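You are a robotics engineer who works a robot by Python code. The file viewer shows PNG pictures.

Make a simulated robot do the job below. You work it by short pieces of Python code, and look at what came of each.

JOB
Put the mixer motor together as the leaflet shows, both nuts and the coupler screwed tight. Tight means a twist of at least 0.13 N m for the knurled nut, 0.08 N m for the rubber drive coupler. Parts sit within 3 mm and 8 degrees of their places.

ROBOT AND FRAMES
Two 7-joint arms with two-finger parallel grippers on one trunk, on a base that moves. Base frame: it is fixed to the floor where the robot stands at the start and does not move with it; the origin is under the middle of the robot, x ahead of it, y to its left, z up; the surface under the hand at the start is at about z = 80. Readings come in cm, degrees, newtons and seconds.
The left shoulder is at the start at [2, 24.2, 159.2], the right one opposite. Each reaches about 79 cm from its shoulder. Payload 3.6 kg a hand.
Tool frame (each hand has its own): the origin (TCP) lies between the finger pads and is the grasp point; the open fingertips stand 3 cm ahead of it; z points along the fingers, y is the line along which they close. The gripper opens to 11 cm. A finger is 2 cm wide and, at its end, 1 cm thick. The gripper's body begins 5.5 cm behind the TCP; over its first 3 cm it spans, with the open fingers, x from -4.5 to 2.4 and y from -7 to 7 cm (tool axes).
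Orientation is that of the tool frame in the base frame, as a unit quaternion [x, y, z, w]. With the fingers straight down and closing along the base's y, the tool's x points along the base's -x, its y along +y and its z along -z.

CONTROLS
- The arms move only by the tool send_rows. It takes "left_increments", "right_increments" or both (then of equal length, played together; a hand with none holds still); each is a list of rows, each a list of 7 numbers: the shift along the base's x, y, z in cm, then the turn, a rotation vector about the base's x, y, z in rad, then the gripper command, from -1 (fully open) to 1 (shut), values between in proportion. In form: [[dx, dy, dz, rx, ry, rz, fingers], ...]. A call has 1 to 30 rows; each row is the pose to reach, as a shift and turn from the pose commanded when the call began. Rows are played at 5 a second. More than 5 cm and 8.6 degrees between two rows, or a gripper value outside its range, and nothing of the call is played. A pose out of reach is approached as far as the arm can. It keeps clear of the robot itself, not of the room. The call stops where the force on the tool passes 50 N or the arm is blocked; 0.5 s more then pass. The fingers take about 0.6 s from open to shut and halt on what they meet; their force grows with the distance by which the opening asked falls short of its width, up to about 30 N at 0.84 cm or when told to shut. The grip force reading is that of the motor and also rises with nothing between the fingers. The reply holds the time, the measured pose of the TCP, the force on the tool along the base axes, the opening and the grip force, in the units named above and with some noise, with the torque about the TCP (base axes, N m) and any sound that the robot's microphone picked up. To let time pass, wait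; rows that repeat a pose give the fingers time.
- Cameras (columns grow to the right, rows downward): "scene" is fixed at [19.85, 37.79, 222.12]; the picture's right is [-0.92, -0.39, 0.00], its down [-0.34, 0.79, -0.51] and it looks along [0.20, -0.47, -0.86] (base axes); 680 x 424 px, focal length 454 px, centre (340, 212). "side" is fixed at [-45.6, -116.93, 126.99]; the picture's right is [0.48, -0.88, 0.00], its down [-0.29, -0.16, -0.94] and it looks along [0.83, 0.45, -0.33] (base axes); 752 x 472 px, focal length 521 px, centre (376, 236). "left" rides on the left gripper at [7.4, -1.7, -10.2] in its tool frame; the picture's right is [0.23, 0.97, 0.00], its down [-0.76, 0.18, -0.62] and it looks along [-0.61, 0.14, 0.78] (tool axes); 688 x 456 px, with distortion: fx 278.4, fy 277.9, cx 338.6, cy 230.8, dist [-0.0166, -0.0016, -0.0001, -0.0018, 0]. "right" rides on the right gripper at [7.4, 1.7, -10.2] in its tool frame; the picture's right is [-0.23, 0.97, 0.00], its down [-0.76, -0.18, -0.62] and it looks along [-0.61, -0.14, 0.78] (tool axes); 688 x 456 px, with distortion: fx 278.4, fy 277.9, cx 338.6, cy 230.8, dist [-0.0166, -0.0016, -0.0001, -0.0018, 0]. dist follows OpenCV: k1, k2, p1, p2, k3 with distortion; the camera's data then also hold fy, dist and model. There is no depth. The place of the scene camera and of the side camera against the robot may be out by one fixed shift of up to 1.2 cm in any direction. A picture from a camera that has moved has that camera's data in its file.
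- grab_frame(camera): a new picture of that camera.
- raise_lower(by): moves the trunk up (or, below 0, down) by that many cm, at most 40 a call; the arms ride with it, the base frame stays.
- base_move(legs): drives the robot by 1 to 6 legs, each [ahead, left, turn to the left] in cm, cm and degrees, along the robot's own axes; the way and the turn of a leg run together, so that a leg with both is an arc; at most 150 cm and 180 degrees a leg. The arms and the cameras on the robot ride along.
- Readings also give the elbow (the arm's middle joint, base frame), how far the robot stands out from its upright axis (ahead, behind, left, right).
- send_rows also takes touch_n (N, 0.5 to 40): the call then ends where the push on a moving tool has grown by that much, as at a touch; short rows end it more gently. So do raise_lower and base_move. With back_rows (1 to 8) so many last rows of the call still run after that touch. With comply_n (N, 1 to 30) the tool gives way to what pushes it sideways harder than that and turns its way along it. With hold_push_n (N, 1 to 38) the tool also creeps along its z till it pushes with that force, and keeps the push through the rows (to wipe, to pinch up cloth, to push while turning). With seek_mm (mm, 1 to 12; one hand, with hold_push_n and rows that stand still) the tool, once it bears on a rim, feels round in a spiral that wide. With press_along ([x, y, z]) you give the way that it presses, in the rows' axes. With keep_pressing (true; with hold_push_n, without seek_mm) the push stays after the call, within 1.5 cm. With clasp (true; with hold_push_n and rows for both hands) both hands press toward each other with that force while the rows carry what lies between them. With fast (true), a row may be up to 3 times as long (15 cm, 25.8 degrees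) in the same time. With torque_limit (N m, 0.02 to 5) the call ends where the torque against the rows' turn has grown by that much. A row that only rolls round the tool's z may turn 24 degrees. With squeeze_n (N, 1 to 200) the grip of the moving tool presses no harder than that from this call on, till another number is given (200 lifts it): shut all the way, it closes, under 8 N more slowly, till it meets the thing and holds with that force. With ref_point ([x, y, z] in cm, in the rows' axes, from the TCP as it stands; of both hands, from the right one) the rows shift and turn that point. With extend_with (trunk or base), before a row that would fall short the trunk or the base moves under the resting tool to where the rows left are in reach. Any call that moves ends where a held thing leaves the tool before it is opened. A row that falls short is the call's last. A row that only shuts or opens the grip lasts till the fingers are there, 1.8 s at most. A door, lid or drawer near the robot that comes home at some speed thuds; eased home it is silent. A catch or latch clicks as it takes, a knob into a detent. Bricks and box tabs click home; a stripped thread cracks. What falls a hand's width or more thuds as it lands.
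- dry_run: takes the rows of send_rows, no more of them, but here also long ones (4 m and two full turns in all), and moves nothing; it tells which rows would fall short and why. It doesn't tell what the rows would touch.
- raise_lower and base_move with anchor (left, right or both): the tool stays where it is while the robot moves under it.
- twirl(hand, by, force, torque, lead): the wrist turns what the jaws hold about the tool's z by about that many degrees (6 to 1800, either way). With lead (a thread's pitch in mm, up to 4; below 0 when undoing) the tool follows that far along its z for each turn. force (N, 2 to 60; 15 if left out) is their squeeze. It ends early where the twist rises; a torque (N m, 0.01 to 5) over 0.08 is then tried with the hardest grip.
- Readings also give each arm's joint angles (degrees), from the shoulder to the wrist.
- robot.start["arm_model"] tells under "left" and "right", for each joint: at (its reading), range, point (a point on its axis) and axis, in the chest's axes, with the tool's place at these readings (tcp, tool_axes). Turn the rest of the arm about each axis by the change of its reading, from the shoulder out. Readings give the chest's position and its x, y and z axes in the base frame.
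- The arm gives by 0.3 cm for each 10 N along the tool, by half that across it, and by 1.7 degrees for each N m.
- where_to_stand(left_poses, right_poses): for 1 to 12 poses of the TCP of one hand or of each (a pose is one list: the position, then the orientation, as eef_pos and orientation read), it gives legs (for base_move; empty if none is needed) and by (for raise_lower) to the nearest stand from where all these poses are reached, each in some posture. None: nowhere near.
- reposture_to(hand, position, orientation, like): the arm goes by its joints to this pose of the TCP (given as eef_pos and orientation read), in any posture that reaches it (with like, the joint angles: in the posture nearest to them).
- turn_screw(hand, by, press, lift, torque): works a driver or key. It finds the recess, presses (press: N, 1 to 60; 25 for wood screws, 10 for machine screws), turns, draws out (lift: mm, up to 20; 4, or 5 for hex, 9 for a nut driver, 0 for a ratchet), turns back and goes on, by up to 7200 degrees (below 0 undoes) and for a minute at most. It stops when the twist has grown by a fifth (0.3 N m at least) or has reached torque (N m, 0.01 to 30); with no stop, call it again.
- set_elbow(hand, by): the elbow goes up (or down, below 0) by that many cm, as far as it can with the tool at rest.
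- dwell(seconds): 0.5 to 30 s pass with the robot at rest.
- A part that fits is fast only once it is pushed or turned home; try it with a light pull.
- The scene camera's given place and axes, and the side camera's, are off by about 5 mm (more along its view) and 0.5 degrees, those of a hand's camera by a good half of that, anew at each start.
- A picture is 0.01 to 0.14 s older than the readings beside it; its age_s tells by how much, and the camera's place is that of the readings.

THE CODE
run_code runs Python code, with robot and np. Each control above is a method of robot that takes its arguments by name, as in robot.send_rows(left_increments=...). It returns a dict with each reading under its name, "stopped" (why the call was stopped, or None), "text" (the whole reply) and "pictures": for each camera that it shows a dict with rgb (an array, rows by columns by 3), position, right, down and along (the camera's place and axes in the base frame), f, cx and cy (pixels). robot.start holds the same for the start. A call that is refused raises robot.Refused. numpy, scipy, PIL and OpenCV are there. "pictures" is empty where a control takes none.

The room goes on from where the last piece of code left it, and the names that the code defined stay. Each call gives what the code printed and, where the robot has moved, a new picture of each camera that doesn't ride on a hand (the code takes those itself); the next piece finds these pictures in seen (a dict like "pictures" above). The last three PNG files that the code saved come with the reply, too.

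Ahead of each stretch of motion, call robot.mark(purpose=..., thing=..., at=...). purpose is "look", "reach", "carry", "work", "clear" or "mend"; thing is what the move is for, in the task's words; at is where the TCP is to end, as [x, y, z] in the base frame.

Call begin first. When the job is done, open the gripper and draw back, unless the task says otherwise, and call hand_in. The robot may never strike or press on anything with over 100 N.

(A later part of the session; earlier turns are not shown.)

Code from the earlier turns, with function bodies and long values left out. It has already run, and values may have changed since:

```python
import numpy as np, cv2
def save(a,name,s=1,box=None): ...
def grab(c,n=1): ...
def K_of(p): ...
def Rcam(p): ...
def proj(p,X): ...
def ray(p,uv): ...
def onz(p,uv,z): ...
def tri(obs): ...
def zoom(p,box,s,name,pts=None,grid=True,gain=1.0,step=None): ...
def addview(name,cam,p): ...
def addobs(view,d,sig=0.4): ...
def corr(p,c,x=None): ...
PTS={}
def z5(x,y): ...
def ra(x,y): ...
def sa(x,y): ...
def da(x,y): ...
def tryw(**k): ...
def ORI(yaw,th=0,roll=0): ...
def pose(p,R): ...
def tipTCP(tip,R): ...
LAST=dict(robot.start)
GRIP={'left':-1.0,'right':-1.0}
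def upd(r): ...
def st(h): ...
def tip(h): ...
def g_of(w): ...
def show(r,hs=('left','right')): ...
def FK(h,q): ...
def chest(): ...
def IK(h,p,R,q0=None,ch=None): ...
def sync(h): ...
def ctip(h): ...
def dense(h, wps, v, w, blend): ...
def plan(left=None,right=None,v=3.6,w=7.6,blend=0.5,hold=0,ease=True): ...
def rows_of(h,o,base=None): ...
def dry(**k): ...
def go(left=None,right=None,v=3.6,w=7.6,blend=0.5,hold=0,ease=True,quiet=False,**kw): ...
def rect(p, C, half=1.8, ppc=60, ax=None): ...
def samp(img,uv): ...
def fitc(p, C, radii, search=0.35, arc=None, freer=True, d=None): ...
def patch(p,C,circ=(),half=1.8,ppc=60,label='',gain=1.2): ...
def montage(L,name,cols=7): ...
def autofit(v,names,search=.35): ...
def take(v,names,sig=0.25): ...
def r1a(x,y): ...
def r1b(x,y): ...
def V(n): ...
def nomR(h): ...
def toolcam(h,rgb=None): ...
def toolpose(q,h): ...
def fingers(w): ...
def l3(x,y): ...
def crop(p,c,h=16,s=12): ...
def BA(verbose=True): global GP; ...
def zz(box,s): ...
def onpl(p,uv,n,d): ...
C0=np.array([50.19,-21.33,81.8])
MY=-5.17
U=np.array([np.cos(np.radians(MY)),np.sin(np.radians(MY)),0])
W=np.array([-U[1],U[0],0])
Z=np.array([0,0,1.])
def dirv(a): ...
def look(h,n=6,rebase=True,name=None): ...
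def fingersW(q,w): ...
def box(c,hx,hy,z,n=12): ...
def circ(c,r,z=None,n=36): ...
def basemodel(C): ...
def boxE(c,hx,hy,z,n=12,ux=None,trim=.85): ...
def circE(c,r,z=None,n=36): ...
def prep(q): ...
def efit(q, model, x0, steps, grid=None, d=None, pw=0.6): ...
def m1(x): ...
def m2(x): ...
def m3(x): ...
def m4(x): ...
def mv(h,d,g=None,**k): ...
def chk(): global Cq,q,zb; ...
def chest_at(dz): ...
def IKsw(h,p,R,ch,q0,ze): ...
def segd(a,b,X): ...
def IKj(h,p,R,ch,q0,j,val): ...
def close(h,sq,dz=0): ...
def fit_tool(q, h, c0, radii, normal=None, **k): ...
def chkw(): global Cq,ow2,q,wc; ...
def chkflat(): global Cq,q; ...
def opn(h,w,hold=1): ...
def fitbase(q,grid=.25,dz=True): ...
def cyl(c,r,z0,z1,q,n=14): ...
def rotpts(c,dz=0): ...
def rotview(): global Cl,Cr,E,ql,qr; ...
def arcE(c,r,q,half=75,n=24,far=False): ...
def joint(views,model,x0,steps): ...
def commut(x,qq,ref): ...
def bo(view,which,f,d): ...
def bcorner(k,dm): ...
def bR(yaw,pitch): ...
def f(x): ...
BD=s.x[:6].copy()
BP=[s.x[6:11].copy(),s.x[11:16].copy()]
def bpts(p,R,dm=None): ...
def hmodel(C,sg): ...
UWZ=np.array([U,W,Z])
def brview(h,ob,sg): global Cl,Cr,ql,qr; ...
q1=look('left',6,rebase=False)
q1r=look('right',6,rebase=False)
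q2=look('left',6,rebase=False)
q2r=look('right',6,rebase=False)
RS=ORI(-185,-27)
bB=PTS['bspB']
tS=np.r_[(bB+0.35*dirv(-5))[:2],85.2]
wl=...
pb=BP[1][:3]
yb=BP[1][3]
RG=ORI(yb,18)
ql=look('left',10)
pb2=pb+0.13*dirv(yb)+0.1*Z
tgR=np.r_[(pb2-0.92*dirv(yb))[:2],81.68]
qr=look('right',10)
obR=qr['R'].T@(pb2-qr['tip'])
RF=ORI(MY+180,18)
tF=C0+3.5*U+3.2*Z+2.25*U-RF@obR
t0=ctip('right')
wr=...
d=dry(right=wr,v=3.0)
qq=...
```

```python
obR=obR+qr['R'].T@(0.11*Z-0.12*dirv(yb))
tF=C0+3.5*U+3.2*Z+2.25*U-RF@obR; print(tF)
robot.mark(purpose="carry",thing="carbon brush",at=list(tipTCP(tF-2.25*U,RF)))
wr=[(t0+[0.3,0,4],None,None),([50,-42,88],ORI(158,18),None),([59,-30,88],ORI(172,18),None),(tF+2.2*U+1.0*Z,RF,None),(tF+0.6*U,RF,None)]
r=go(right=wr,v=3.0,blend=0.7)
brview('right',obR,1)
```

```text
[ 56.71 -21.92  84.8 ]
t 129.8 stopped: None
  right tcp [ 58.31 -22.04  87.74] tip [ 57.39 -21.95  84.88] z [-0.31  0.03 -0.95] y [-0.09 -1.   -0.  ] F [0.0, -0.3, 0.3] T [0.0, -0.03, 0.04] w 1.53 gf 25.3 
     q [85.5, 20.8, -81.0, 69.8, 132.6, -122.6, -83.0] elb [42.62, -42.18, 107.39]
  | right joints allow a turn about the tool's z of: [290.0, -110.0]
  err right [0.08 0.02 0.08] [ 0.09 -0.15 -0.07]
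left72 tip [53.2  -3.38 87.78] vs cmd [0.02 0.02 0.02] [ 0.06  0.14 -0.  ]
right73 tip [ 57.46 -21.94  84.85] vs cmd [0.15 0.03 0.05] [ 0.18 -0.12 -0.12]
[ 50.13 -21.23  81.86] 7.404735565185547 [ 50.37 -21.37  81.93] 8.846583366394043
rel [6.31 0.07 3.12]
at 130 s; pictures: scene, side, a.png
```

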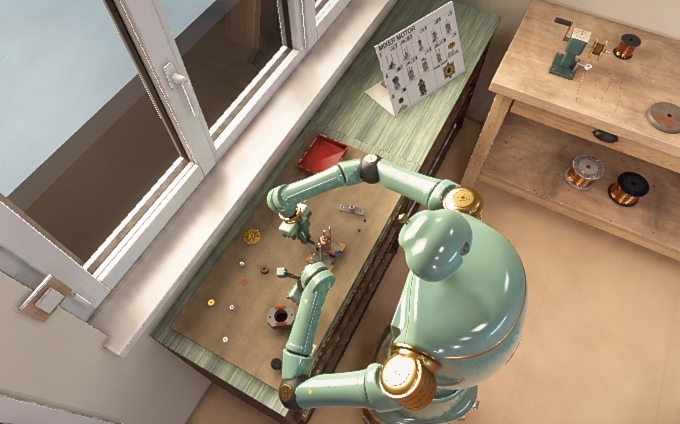

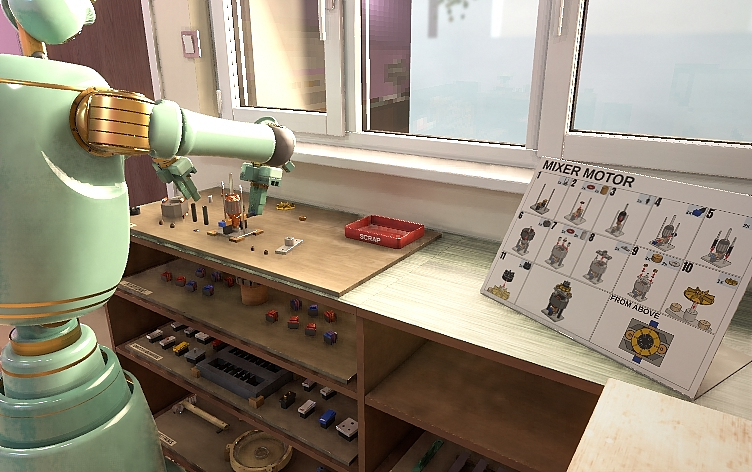

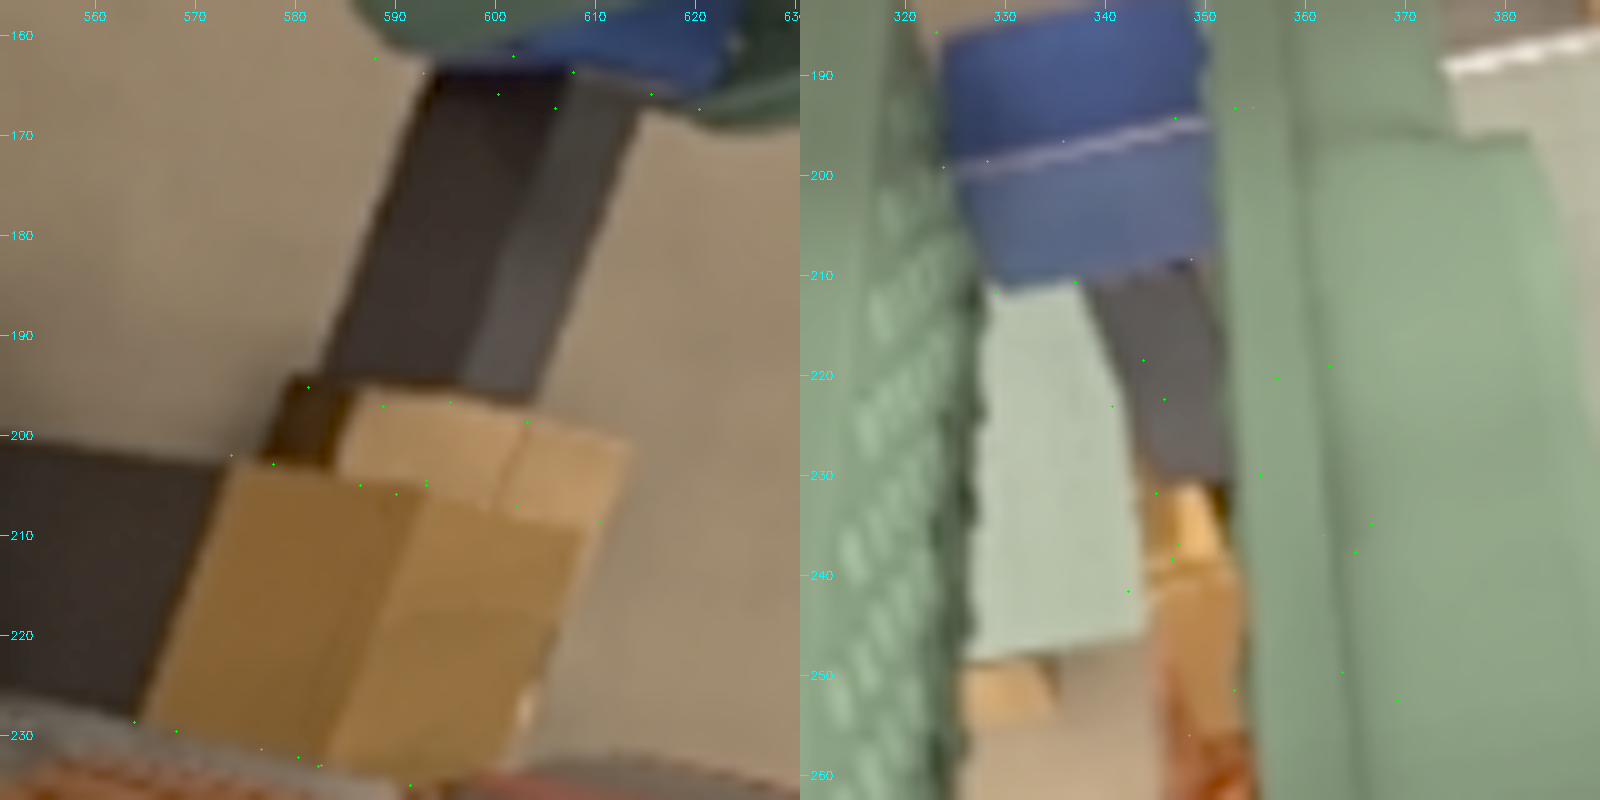

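```python
t0=ctip('right')+np.array([-0.2,-0.035,-0.11])@UWZ
r=go(right=[(t0,RF,None),(t0-0.33*U,RF,None)],v=0.15,touch_n=3)
brview('right',obR,1)
```

```text
t 131.4 stopped: None
  right tcp [ 57.92 -22.08  87.37] tip [ 57.   -21.98  84.52] z [-0.31  0.03 -0.95] y [-0.09 -1.   -0.  ] F [0.7, -0.6, -1.5] T [0.02, -0.01, -0.02] w 1.53 gf 25.0 
     q [85.1, 21.5, -81.1, 71.5, 132.4, -122.2, -82.4] elb [42.81, -42.53, 107.03]
  | right joints allow a turn about the tool's z of: [290.0, -110.0]
  err right [ 0.07 -0.07 -0.23] [ 0.19 -0.05 -0.2 ]
left74 tip [53.23 -3.23 87.73] vs cmd [ 0.02  0.15 -0.05] [0.04 0.02 0.07]
right75 tip [ 57.01 -21.84  84.73] vs cmd [ 0.08  0.09 -0.01] [ 0.22 -0.19 -0.32]
[ 50.18 -21.07  81.82] 7.383338928222656 [ 50.23 -21.22  81.81] 8.082550048828125
rel [6.01 0.   3.11]
at 131 s; pictures: scene, side, a.png
```

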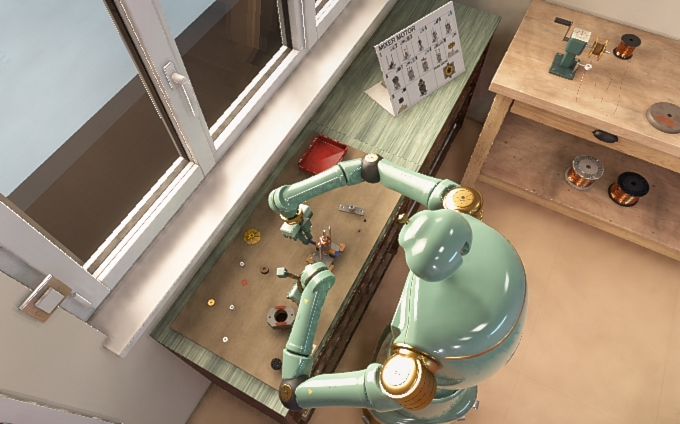

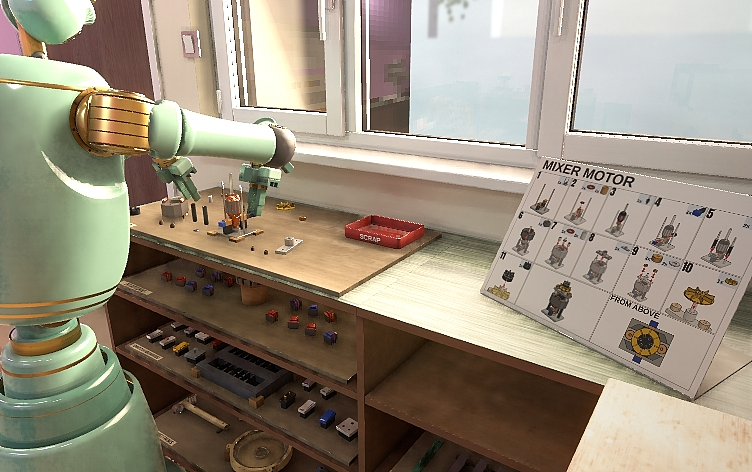

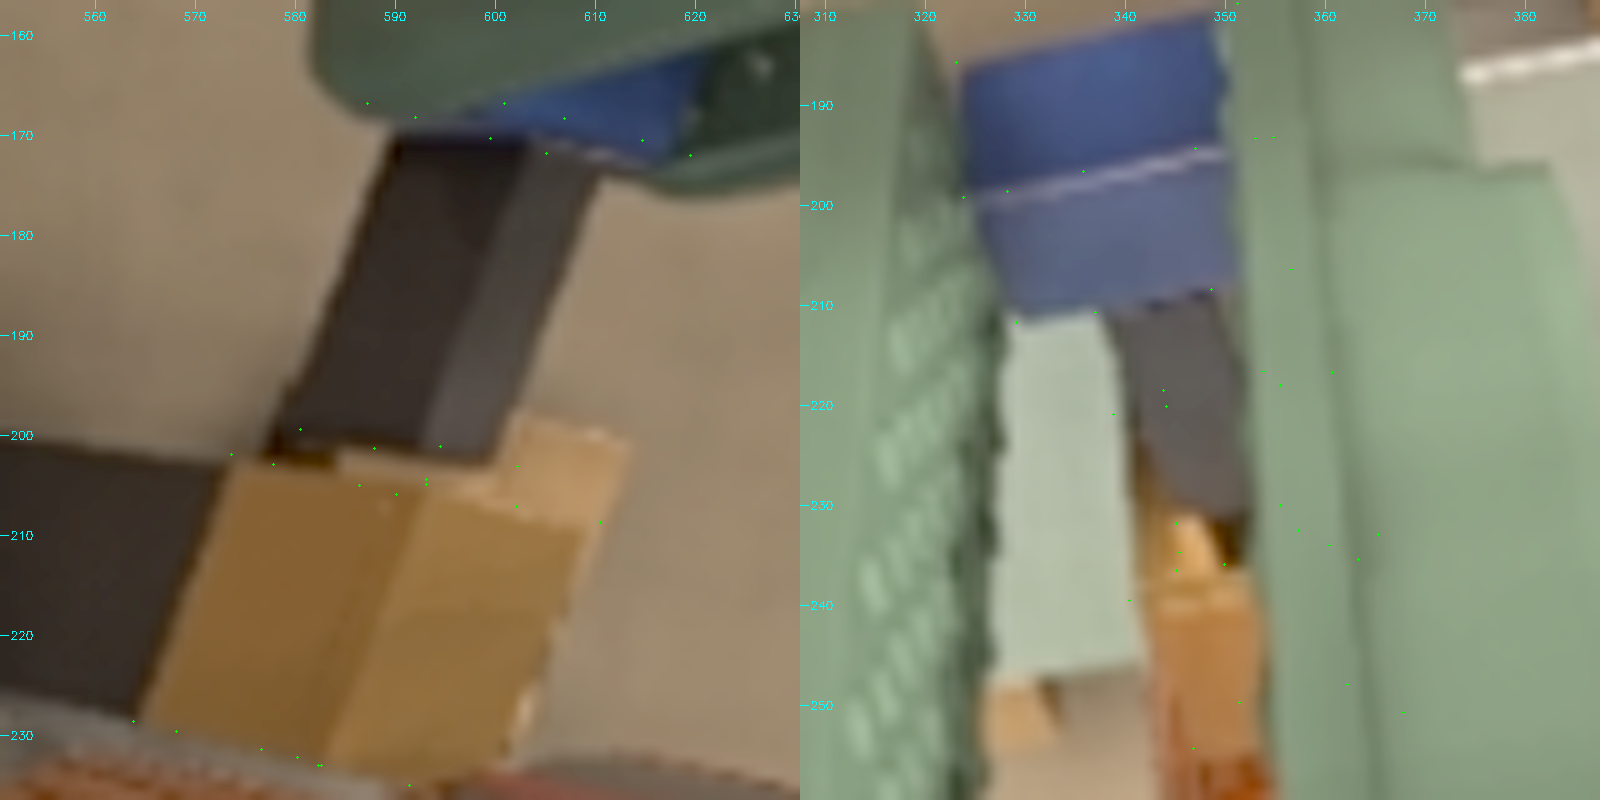

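```python
robot.mark(purpose="work",thing="carbon brush",at=list(tipTCP(tF-2.25*U,RF)))
t0=ctip('right')+np.array([-0.05,0,0.02])@UWZ
r=go(right=[(t0,None,None),(t0-0.8*U,None,None)],v=0.1,touch_n=5,blend=0.3)
brview('right',obR,1)
```

```text
t 133.2 stopped: stopped in row 6 (right hand): the force on the tool changed by as much as was asked; the commanded pose now lies on the row's line, as far along as the tool got
  right tcp [ 57.54 -22.06  87.59] tip [ 56.61 -21.97  84.74] z [-0.31  0.03 -0.95] y [-0.09 -1.   -0.  ] F [0.4, 0.2, 2.5] T [0.01, 0.06, -0.02] w 1.53 gf 24.6 
     q [85.1, 22.0, -81.2, 72.6, 132.6, -122.1, -81.8] elb [42.37, -42.57, 107.12]
  | right joints allow a turn about the tool's z of: [290.0, -110.0]
  | stopped in row 6 (right hand): the force on the tool changed by as much as was asked; the commanded pose now lies on the row's line, as far along as the tool got
  err right [0. 0. 0.] [0. 0. 0.]
left76 tip [53.23 -3.22 87.73] vs cmd [-0.    0.01  0.  ] [0.03 0.02 0.05]
right77 tip [ 56.6  -21.97  84.8 ] vs cmd [-0.01  0.    0.07] [ 0.11 -0.15  0.  ]
[ 50.18 -21.06  81.83] 7.746129989624023 [ 49.92 -21.28  81.8 ] 7.500826358795166
rel [ 5.92 -0.08  3.2 ]
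at 133 s; pictures: scene, side, a.png
```

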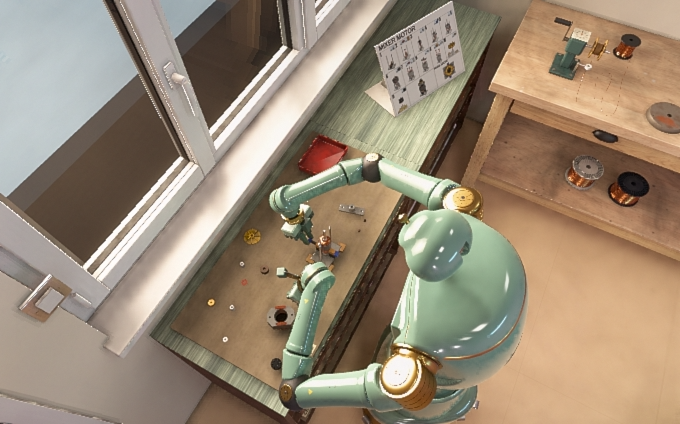

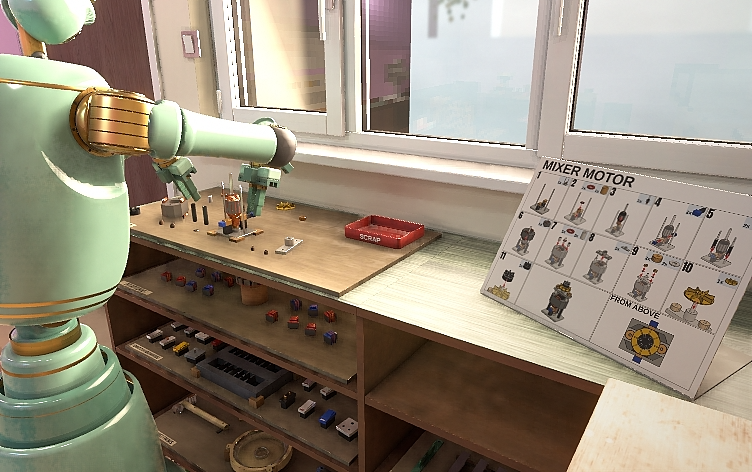

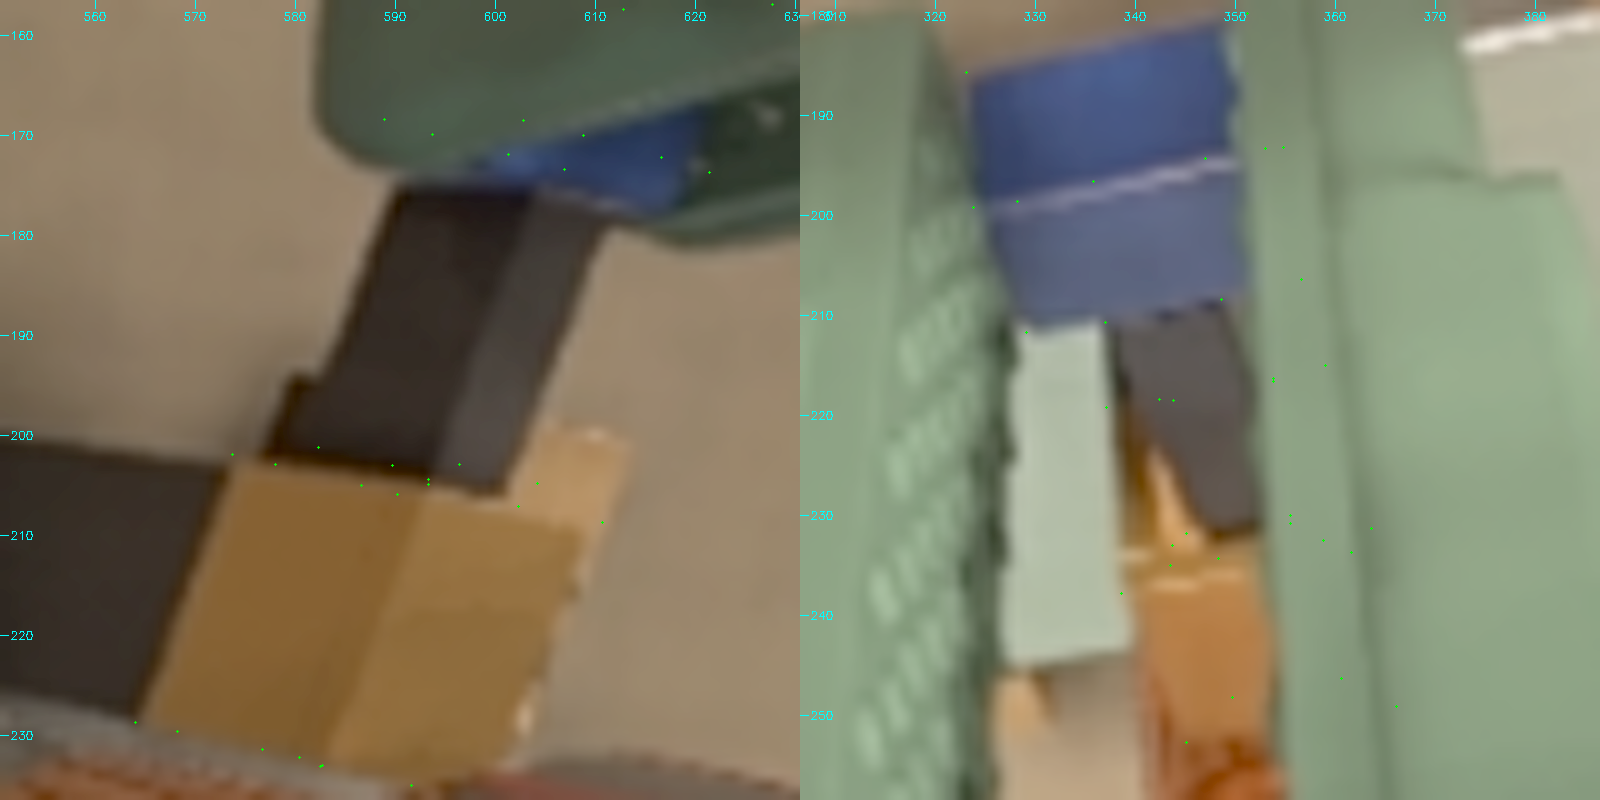

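```python
t0=ctip('right')+np.array([0.0,0.10,0.0])@UWZ
r=go(right=[(t0,None,None)],v=0.05,ease=False,hold=2,quiet=True); print(LAST['right_contact_force'])
brview('right',obR,1)
```

```text
[1.2, -1.0, 1.0]
left78 tip [53.23 -3.24 87.73] vs cmd [ 0.   -0.02 -0.  ] [0.03 0.01 0.04]
right79 tip [ 56.63 -21.95  84.69] vs cmd [ 0.02 -0.09 -0.12] [-0.07  0.06  0.21]
[ 50.18 -21.07  81.82] 7.671750545501709 [ 50.14 -21.42  81.79] 7.797001838684082
rel [5.72 0.05 3.09]
at 134 s; pictures: scene, side, a.png
```

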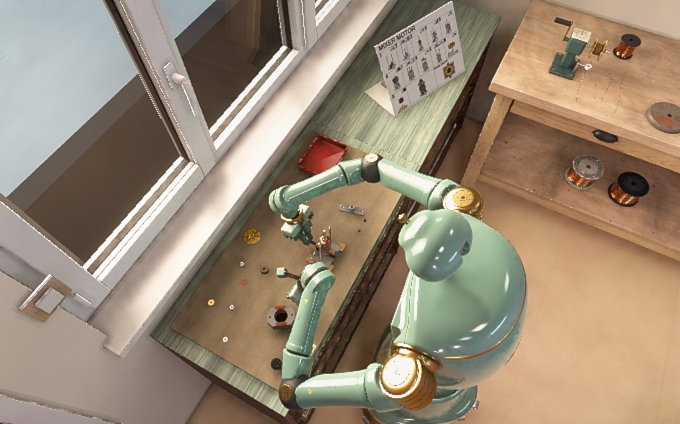

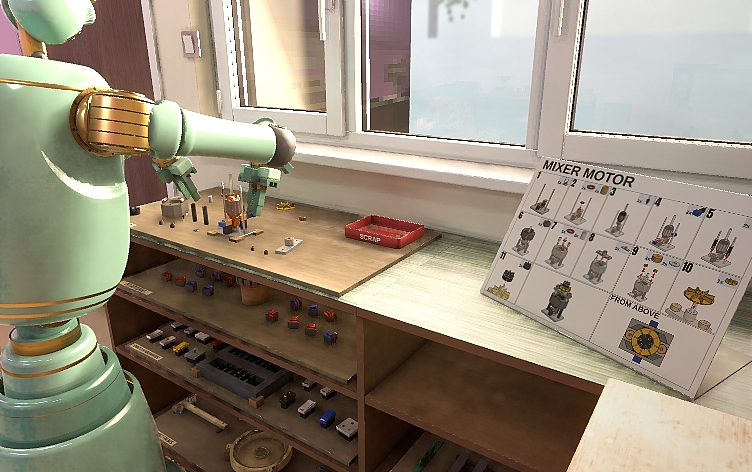

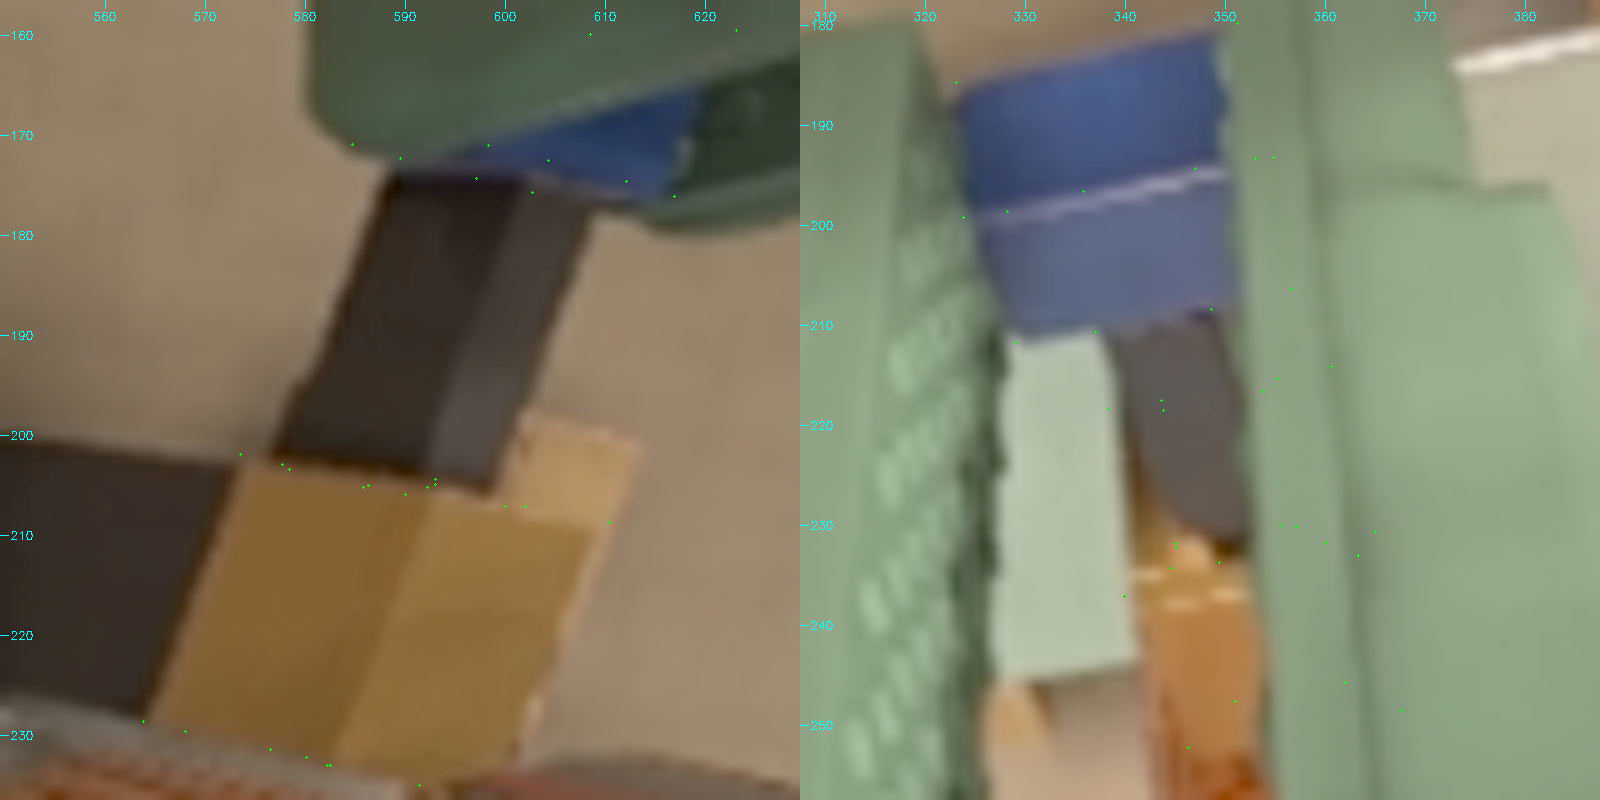

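```python
t0=ctip('right')+np.array([0.0,0.0,0.07])@UWZ
r=go(right=[(t0,None,None)],v=0.05,ease=False,hold=1,quiet=True); print(LAST['right_contact_force'])
r=go(right=[(t0-0.7*U+0.04*W,None,None)],v=0.1,touch_n=5)
brview('right',obR,1)
```

```text
[0.0, -0.7, 0.3]
t 137.1 stopped: None
  right tcp [ 56.95 -21.83  87.56] tip [ 56.02 -21.75  84.71] z [-0.31  0.03 -0.95] y [-0.09 -1.    0.  ] F [0.2, -3.1, 2.4] T [-0.05, 0.06, 0.09] w 1.53 gf 24.9 
     q [85.2, 22.4, -81.7, 74.5, 133.0, -122.1, -80.5] elb [42.77, -43.06, 107.14]
  | right joints allow a turn about the tool's z of: [290.0, -120.0]
  err right [ 0.09  0.11 -0.05] [-0.08  0.16  0.18]
left80 tip [53.22 -3.25 87.73] vs cmd [-0.   -0.01 -0.  ] [0.03 0.01 0.02]
right81 tip [ 55.84 -21.89  84.89] vs cmd [-0.1  -0.04  0.13] [-0.25  0.11  0.29]
[ 50.18 -21.07  81.8 ] 7.692623615264893 [ 50.19 -21.45  82.01] 9.369784355163574
rel [4.88 0.07 3.08]
at 137 s; pictures: scene, side, a.png
```

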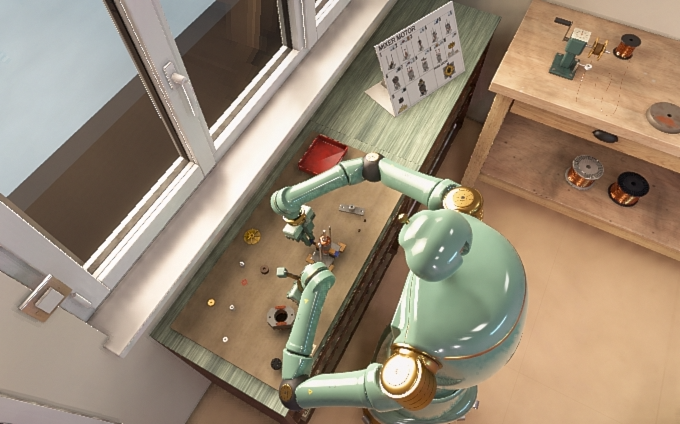

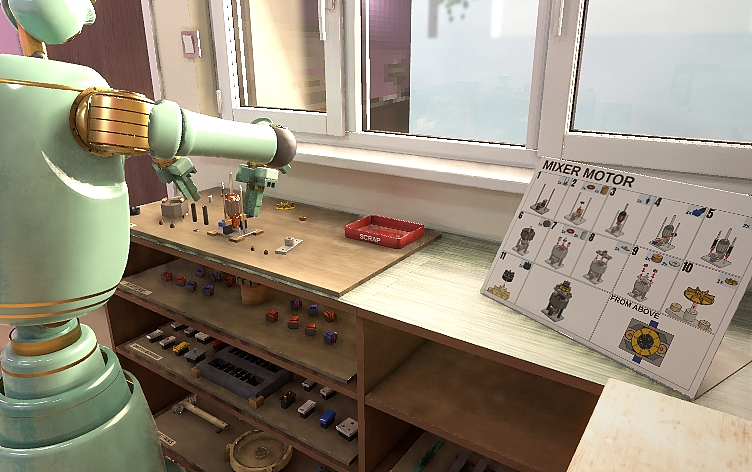

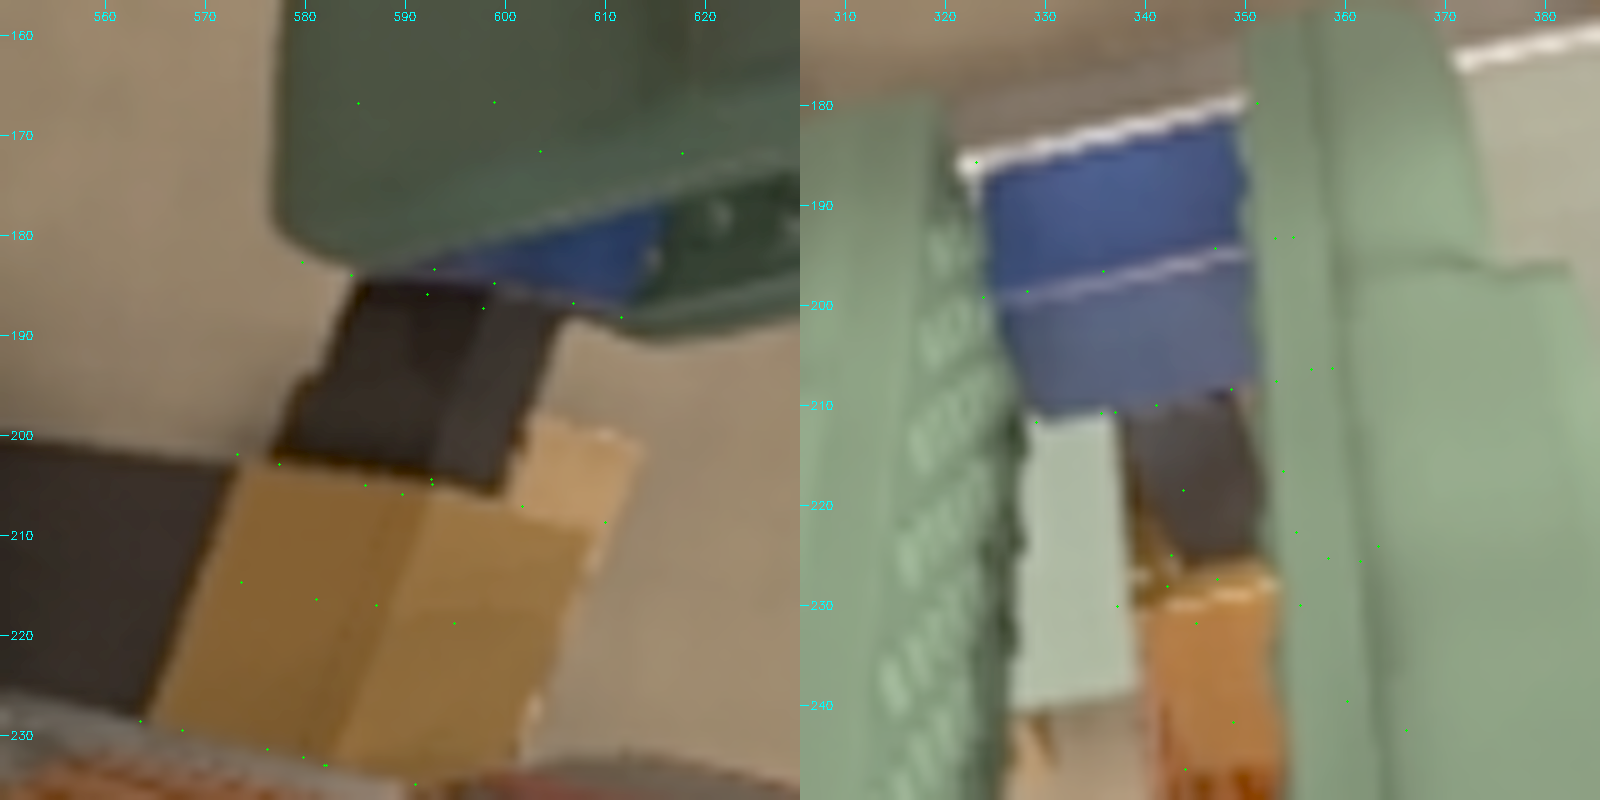

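```python
import inspect
print(ctip('right'), ctip('left'), GRIP)
brview('right',obR,1)
```

```text
[ 55.84 -21.89  84.89] [53.22 -3.25 87.73] {'left': 0.49090909090909096, 'right': 1.0}
left82 tip [53.22 -3.25 87.73] vs cmd [0. 0. 0.] [0.02 0.01 0.01]
right83 tip [ 55.84 -21.89  84.89] vs cmd [0. 0. 0.] [-0.18  0.08  0.2 ]
[ 50.18 -21.07  81.8 ] 7.6667962074279785 [ 50.19 -21.45  82.01] 9.405519485473633
rel [4.88 0.07 3.08]
at 137 s; pictures: a.png
```

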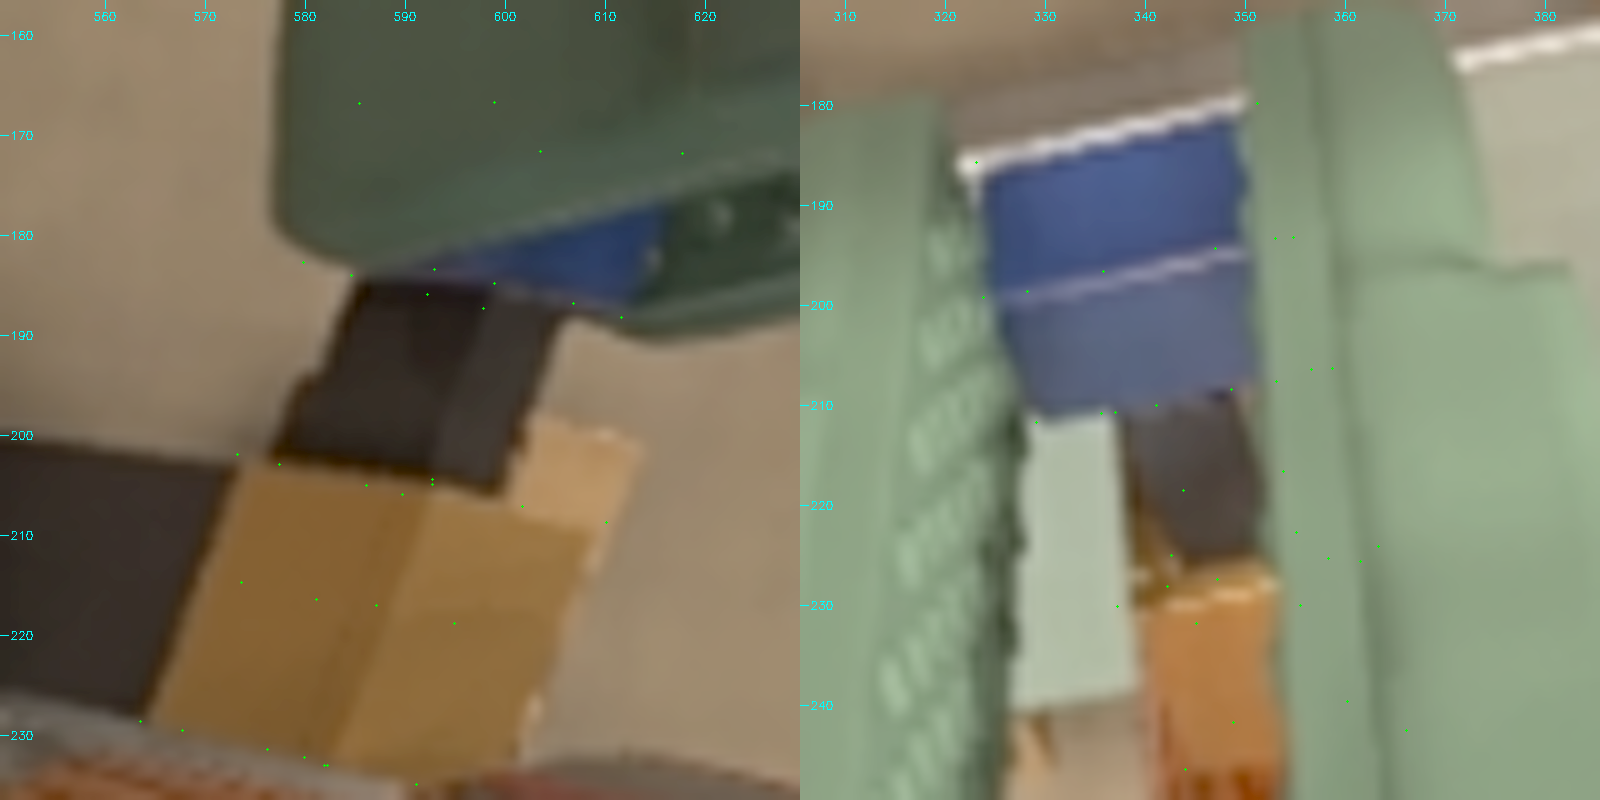

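```python
robot.mark(purpose='work', thing='carbon brush', at=list(tipTCP(ctip('right')-1.4*U,RF)))
r=mv('right',-1.6*U-0.05*W+0.04*Z,v=0.18,touch_n=6)
brview('right',obR,1)
```

```text
t 139.5 stopped: None
  right tcp [ 55.48 -21.89  87.54] tip [ 54.56 -21.81  84.69] z [-0.31  0.03 -0.95] y [-0.09 -1.    0.  ] F [4.1, -0.6, 1.3] T [0.02, -0.03, -0.02] w 1.53 gf 25.4 
     q [84.8, 24.4, -82.0, 79.7, 132.8, -120.9, -78.0] elb [42.17, -44.17, 107.21]
  | right joints allow a turn about the tool's z of: [290.0, -120.0]
  err right [ 0.31 -0.02 -0.24] [ 0.02 -0.14 -0.08]
left84 tip [53.25 -3.23 87.72] vs cmd [ 0.03  0.03 -0.01] [-0.    0.02  0.02]
right85 tip [ 54.54 -21.62  84.92] vs cmd [ 0.3   0.17 -0.01] [ 0.02 -0.06 -0.03]
[ 50.19 -21.08  81.8 ] 8.38263988494873 [ 50.05 -21.22  81.92] 9.241475105285645
rel [3.71 0.01 3.19]
at 140 s; pictures: scene, side, a.png
```

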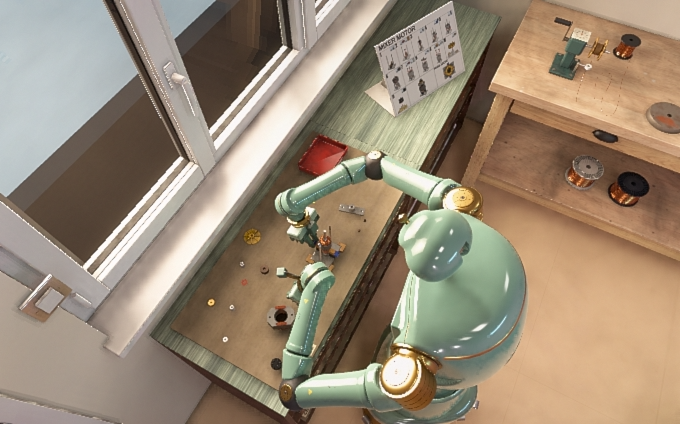

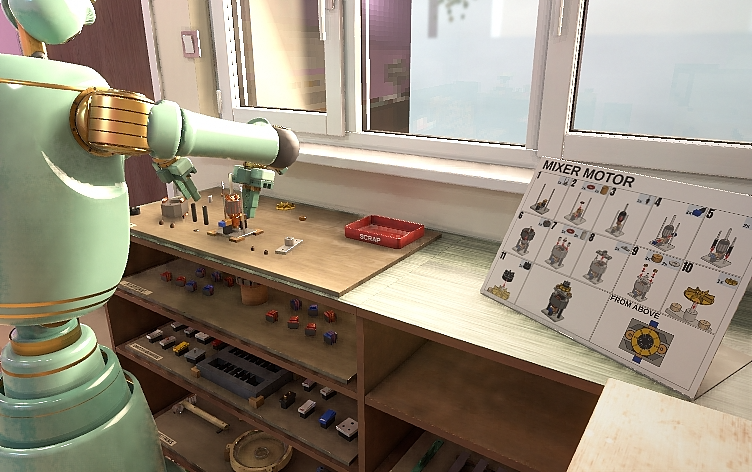

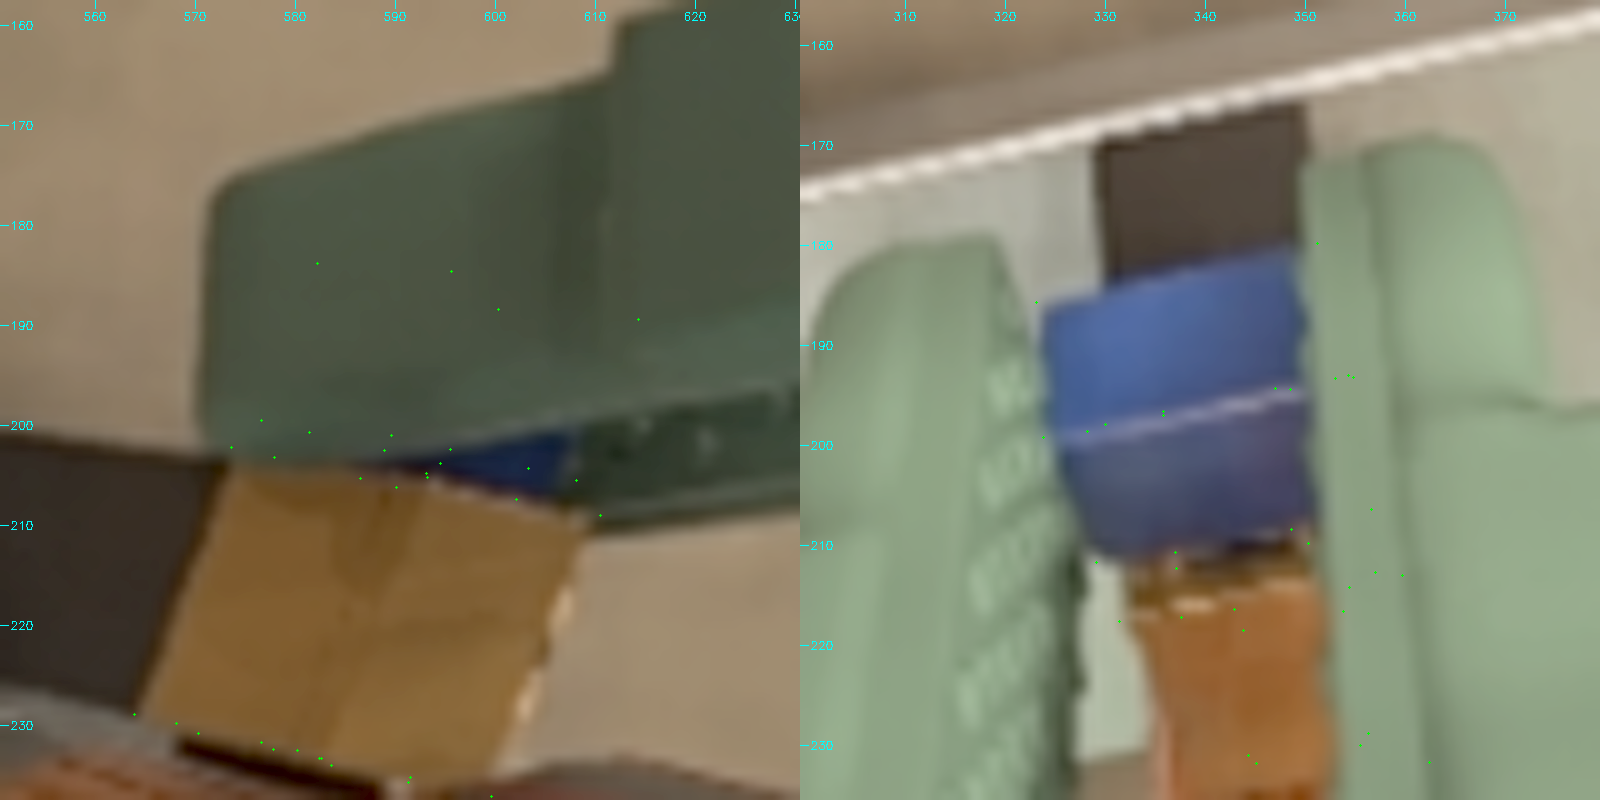

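```python
r=mv('right',-0.3*U,v=0.1,touch_n=6,hold=2)
brview('right',obR,1)
```

```text
t 141.4 stopped: stopped in row 7 (right hand): the force on the tool changed by as much as was asked; the commanded pose now lies on the row's line, as far along as the tool got
  right tcp [ 55.44 -21.76  87.65] tip [ 54.52 -21.69  84.79] z [-0.31  0.02 -0.95] y [-0.09 -1.    0.  ] F [2.4, 0.0, -0.6] T [0.02, -0.04, -0.02] w 1.53 gf 24.7 
     q [84.9, 24.7, -82.1, 80.4, 132.6, -120.7, -77.5] elb [42.07, -44.3, 107.23]
  | right joints allow a turn about the tool's z of: [290.0, -120.0]
  | stopped in row 7 (right hand): the force on the tool changed by as much as was asked; the commanded pose now lies on the row's line, as far along as the tool got
  err right [0. 0. 0.] [0. 0. 0.]
left86 tip [53.25 -3.23 87.72] vs cmd [ 0.   -0.01 -0.  ] [0.   0.01 0.01]
right87 tip [ 54.43 -21.84  84.78] vs cmd [-0.1  -0.16 -0.02] [ 0.06 -0.23  0.02]
[ 50.07 -21.09  81.77] 8.411383628845215 [ 50.2  -21.4   81.85] 9.14990234375
rel [ 3.45 -0.06  3.12]
at 141 s; pictures: scene, side, a.png
```

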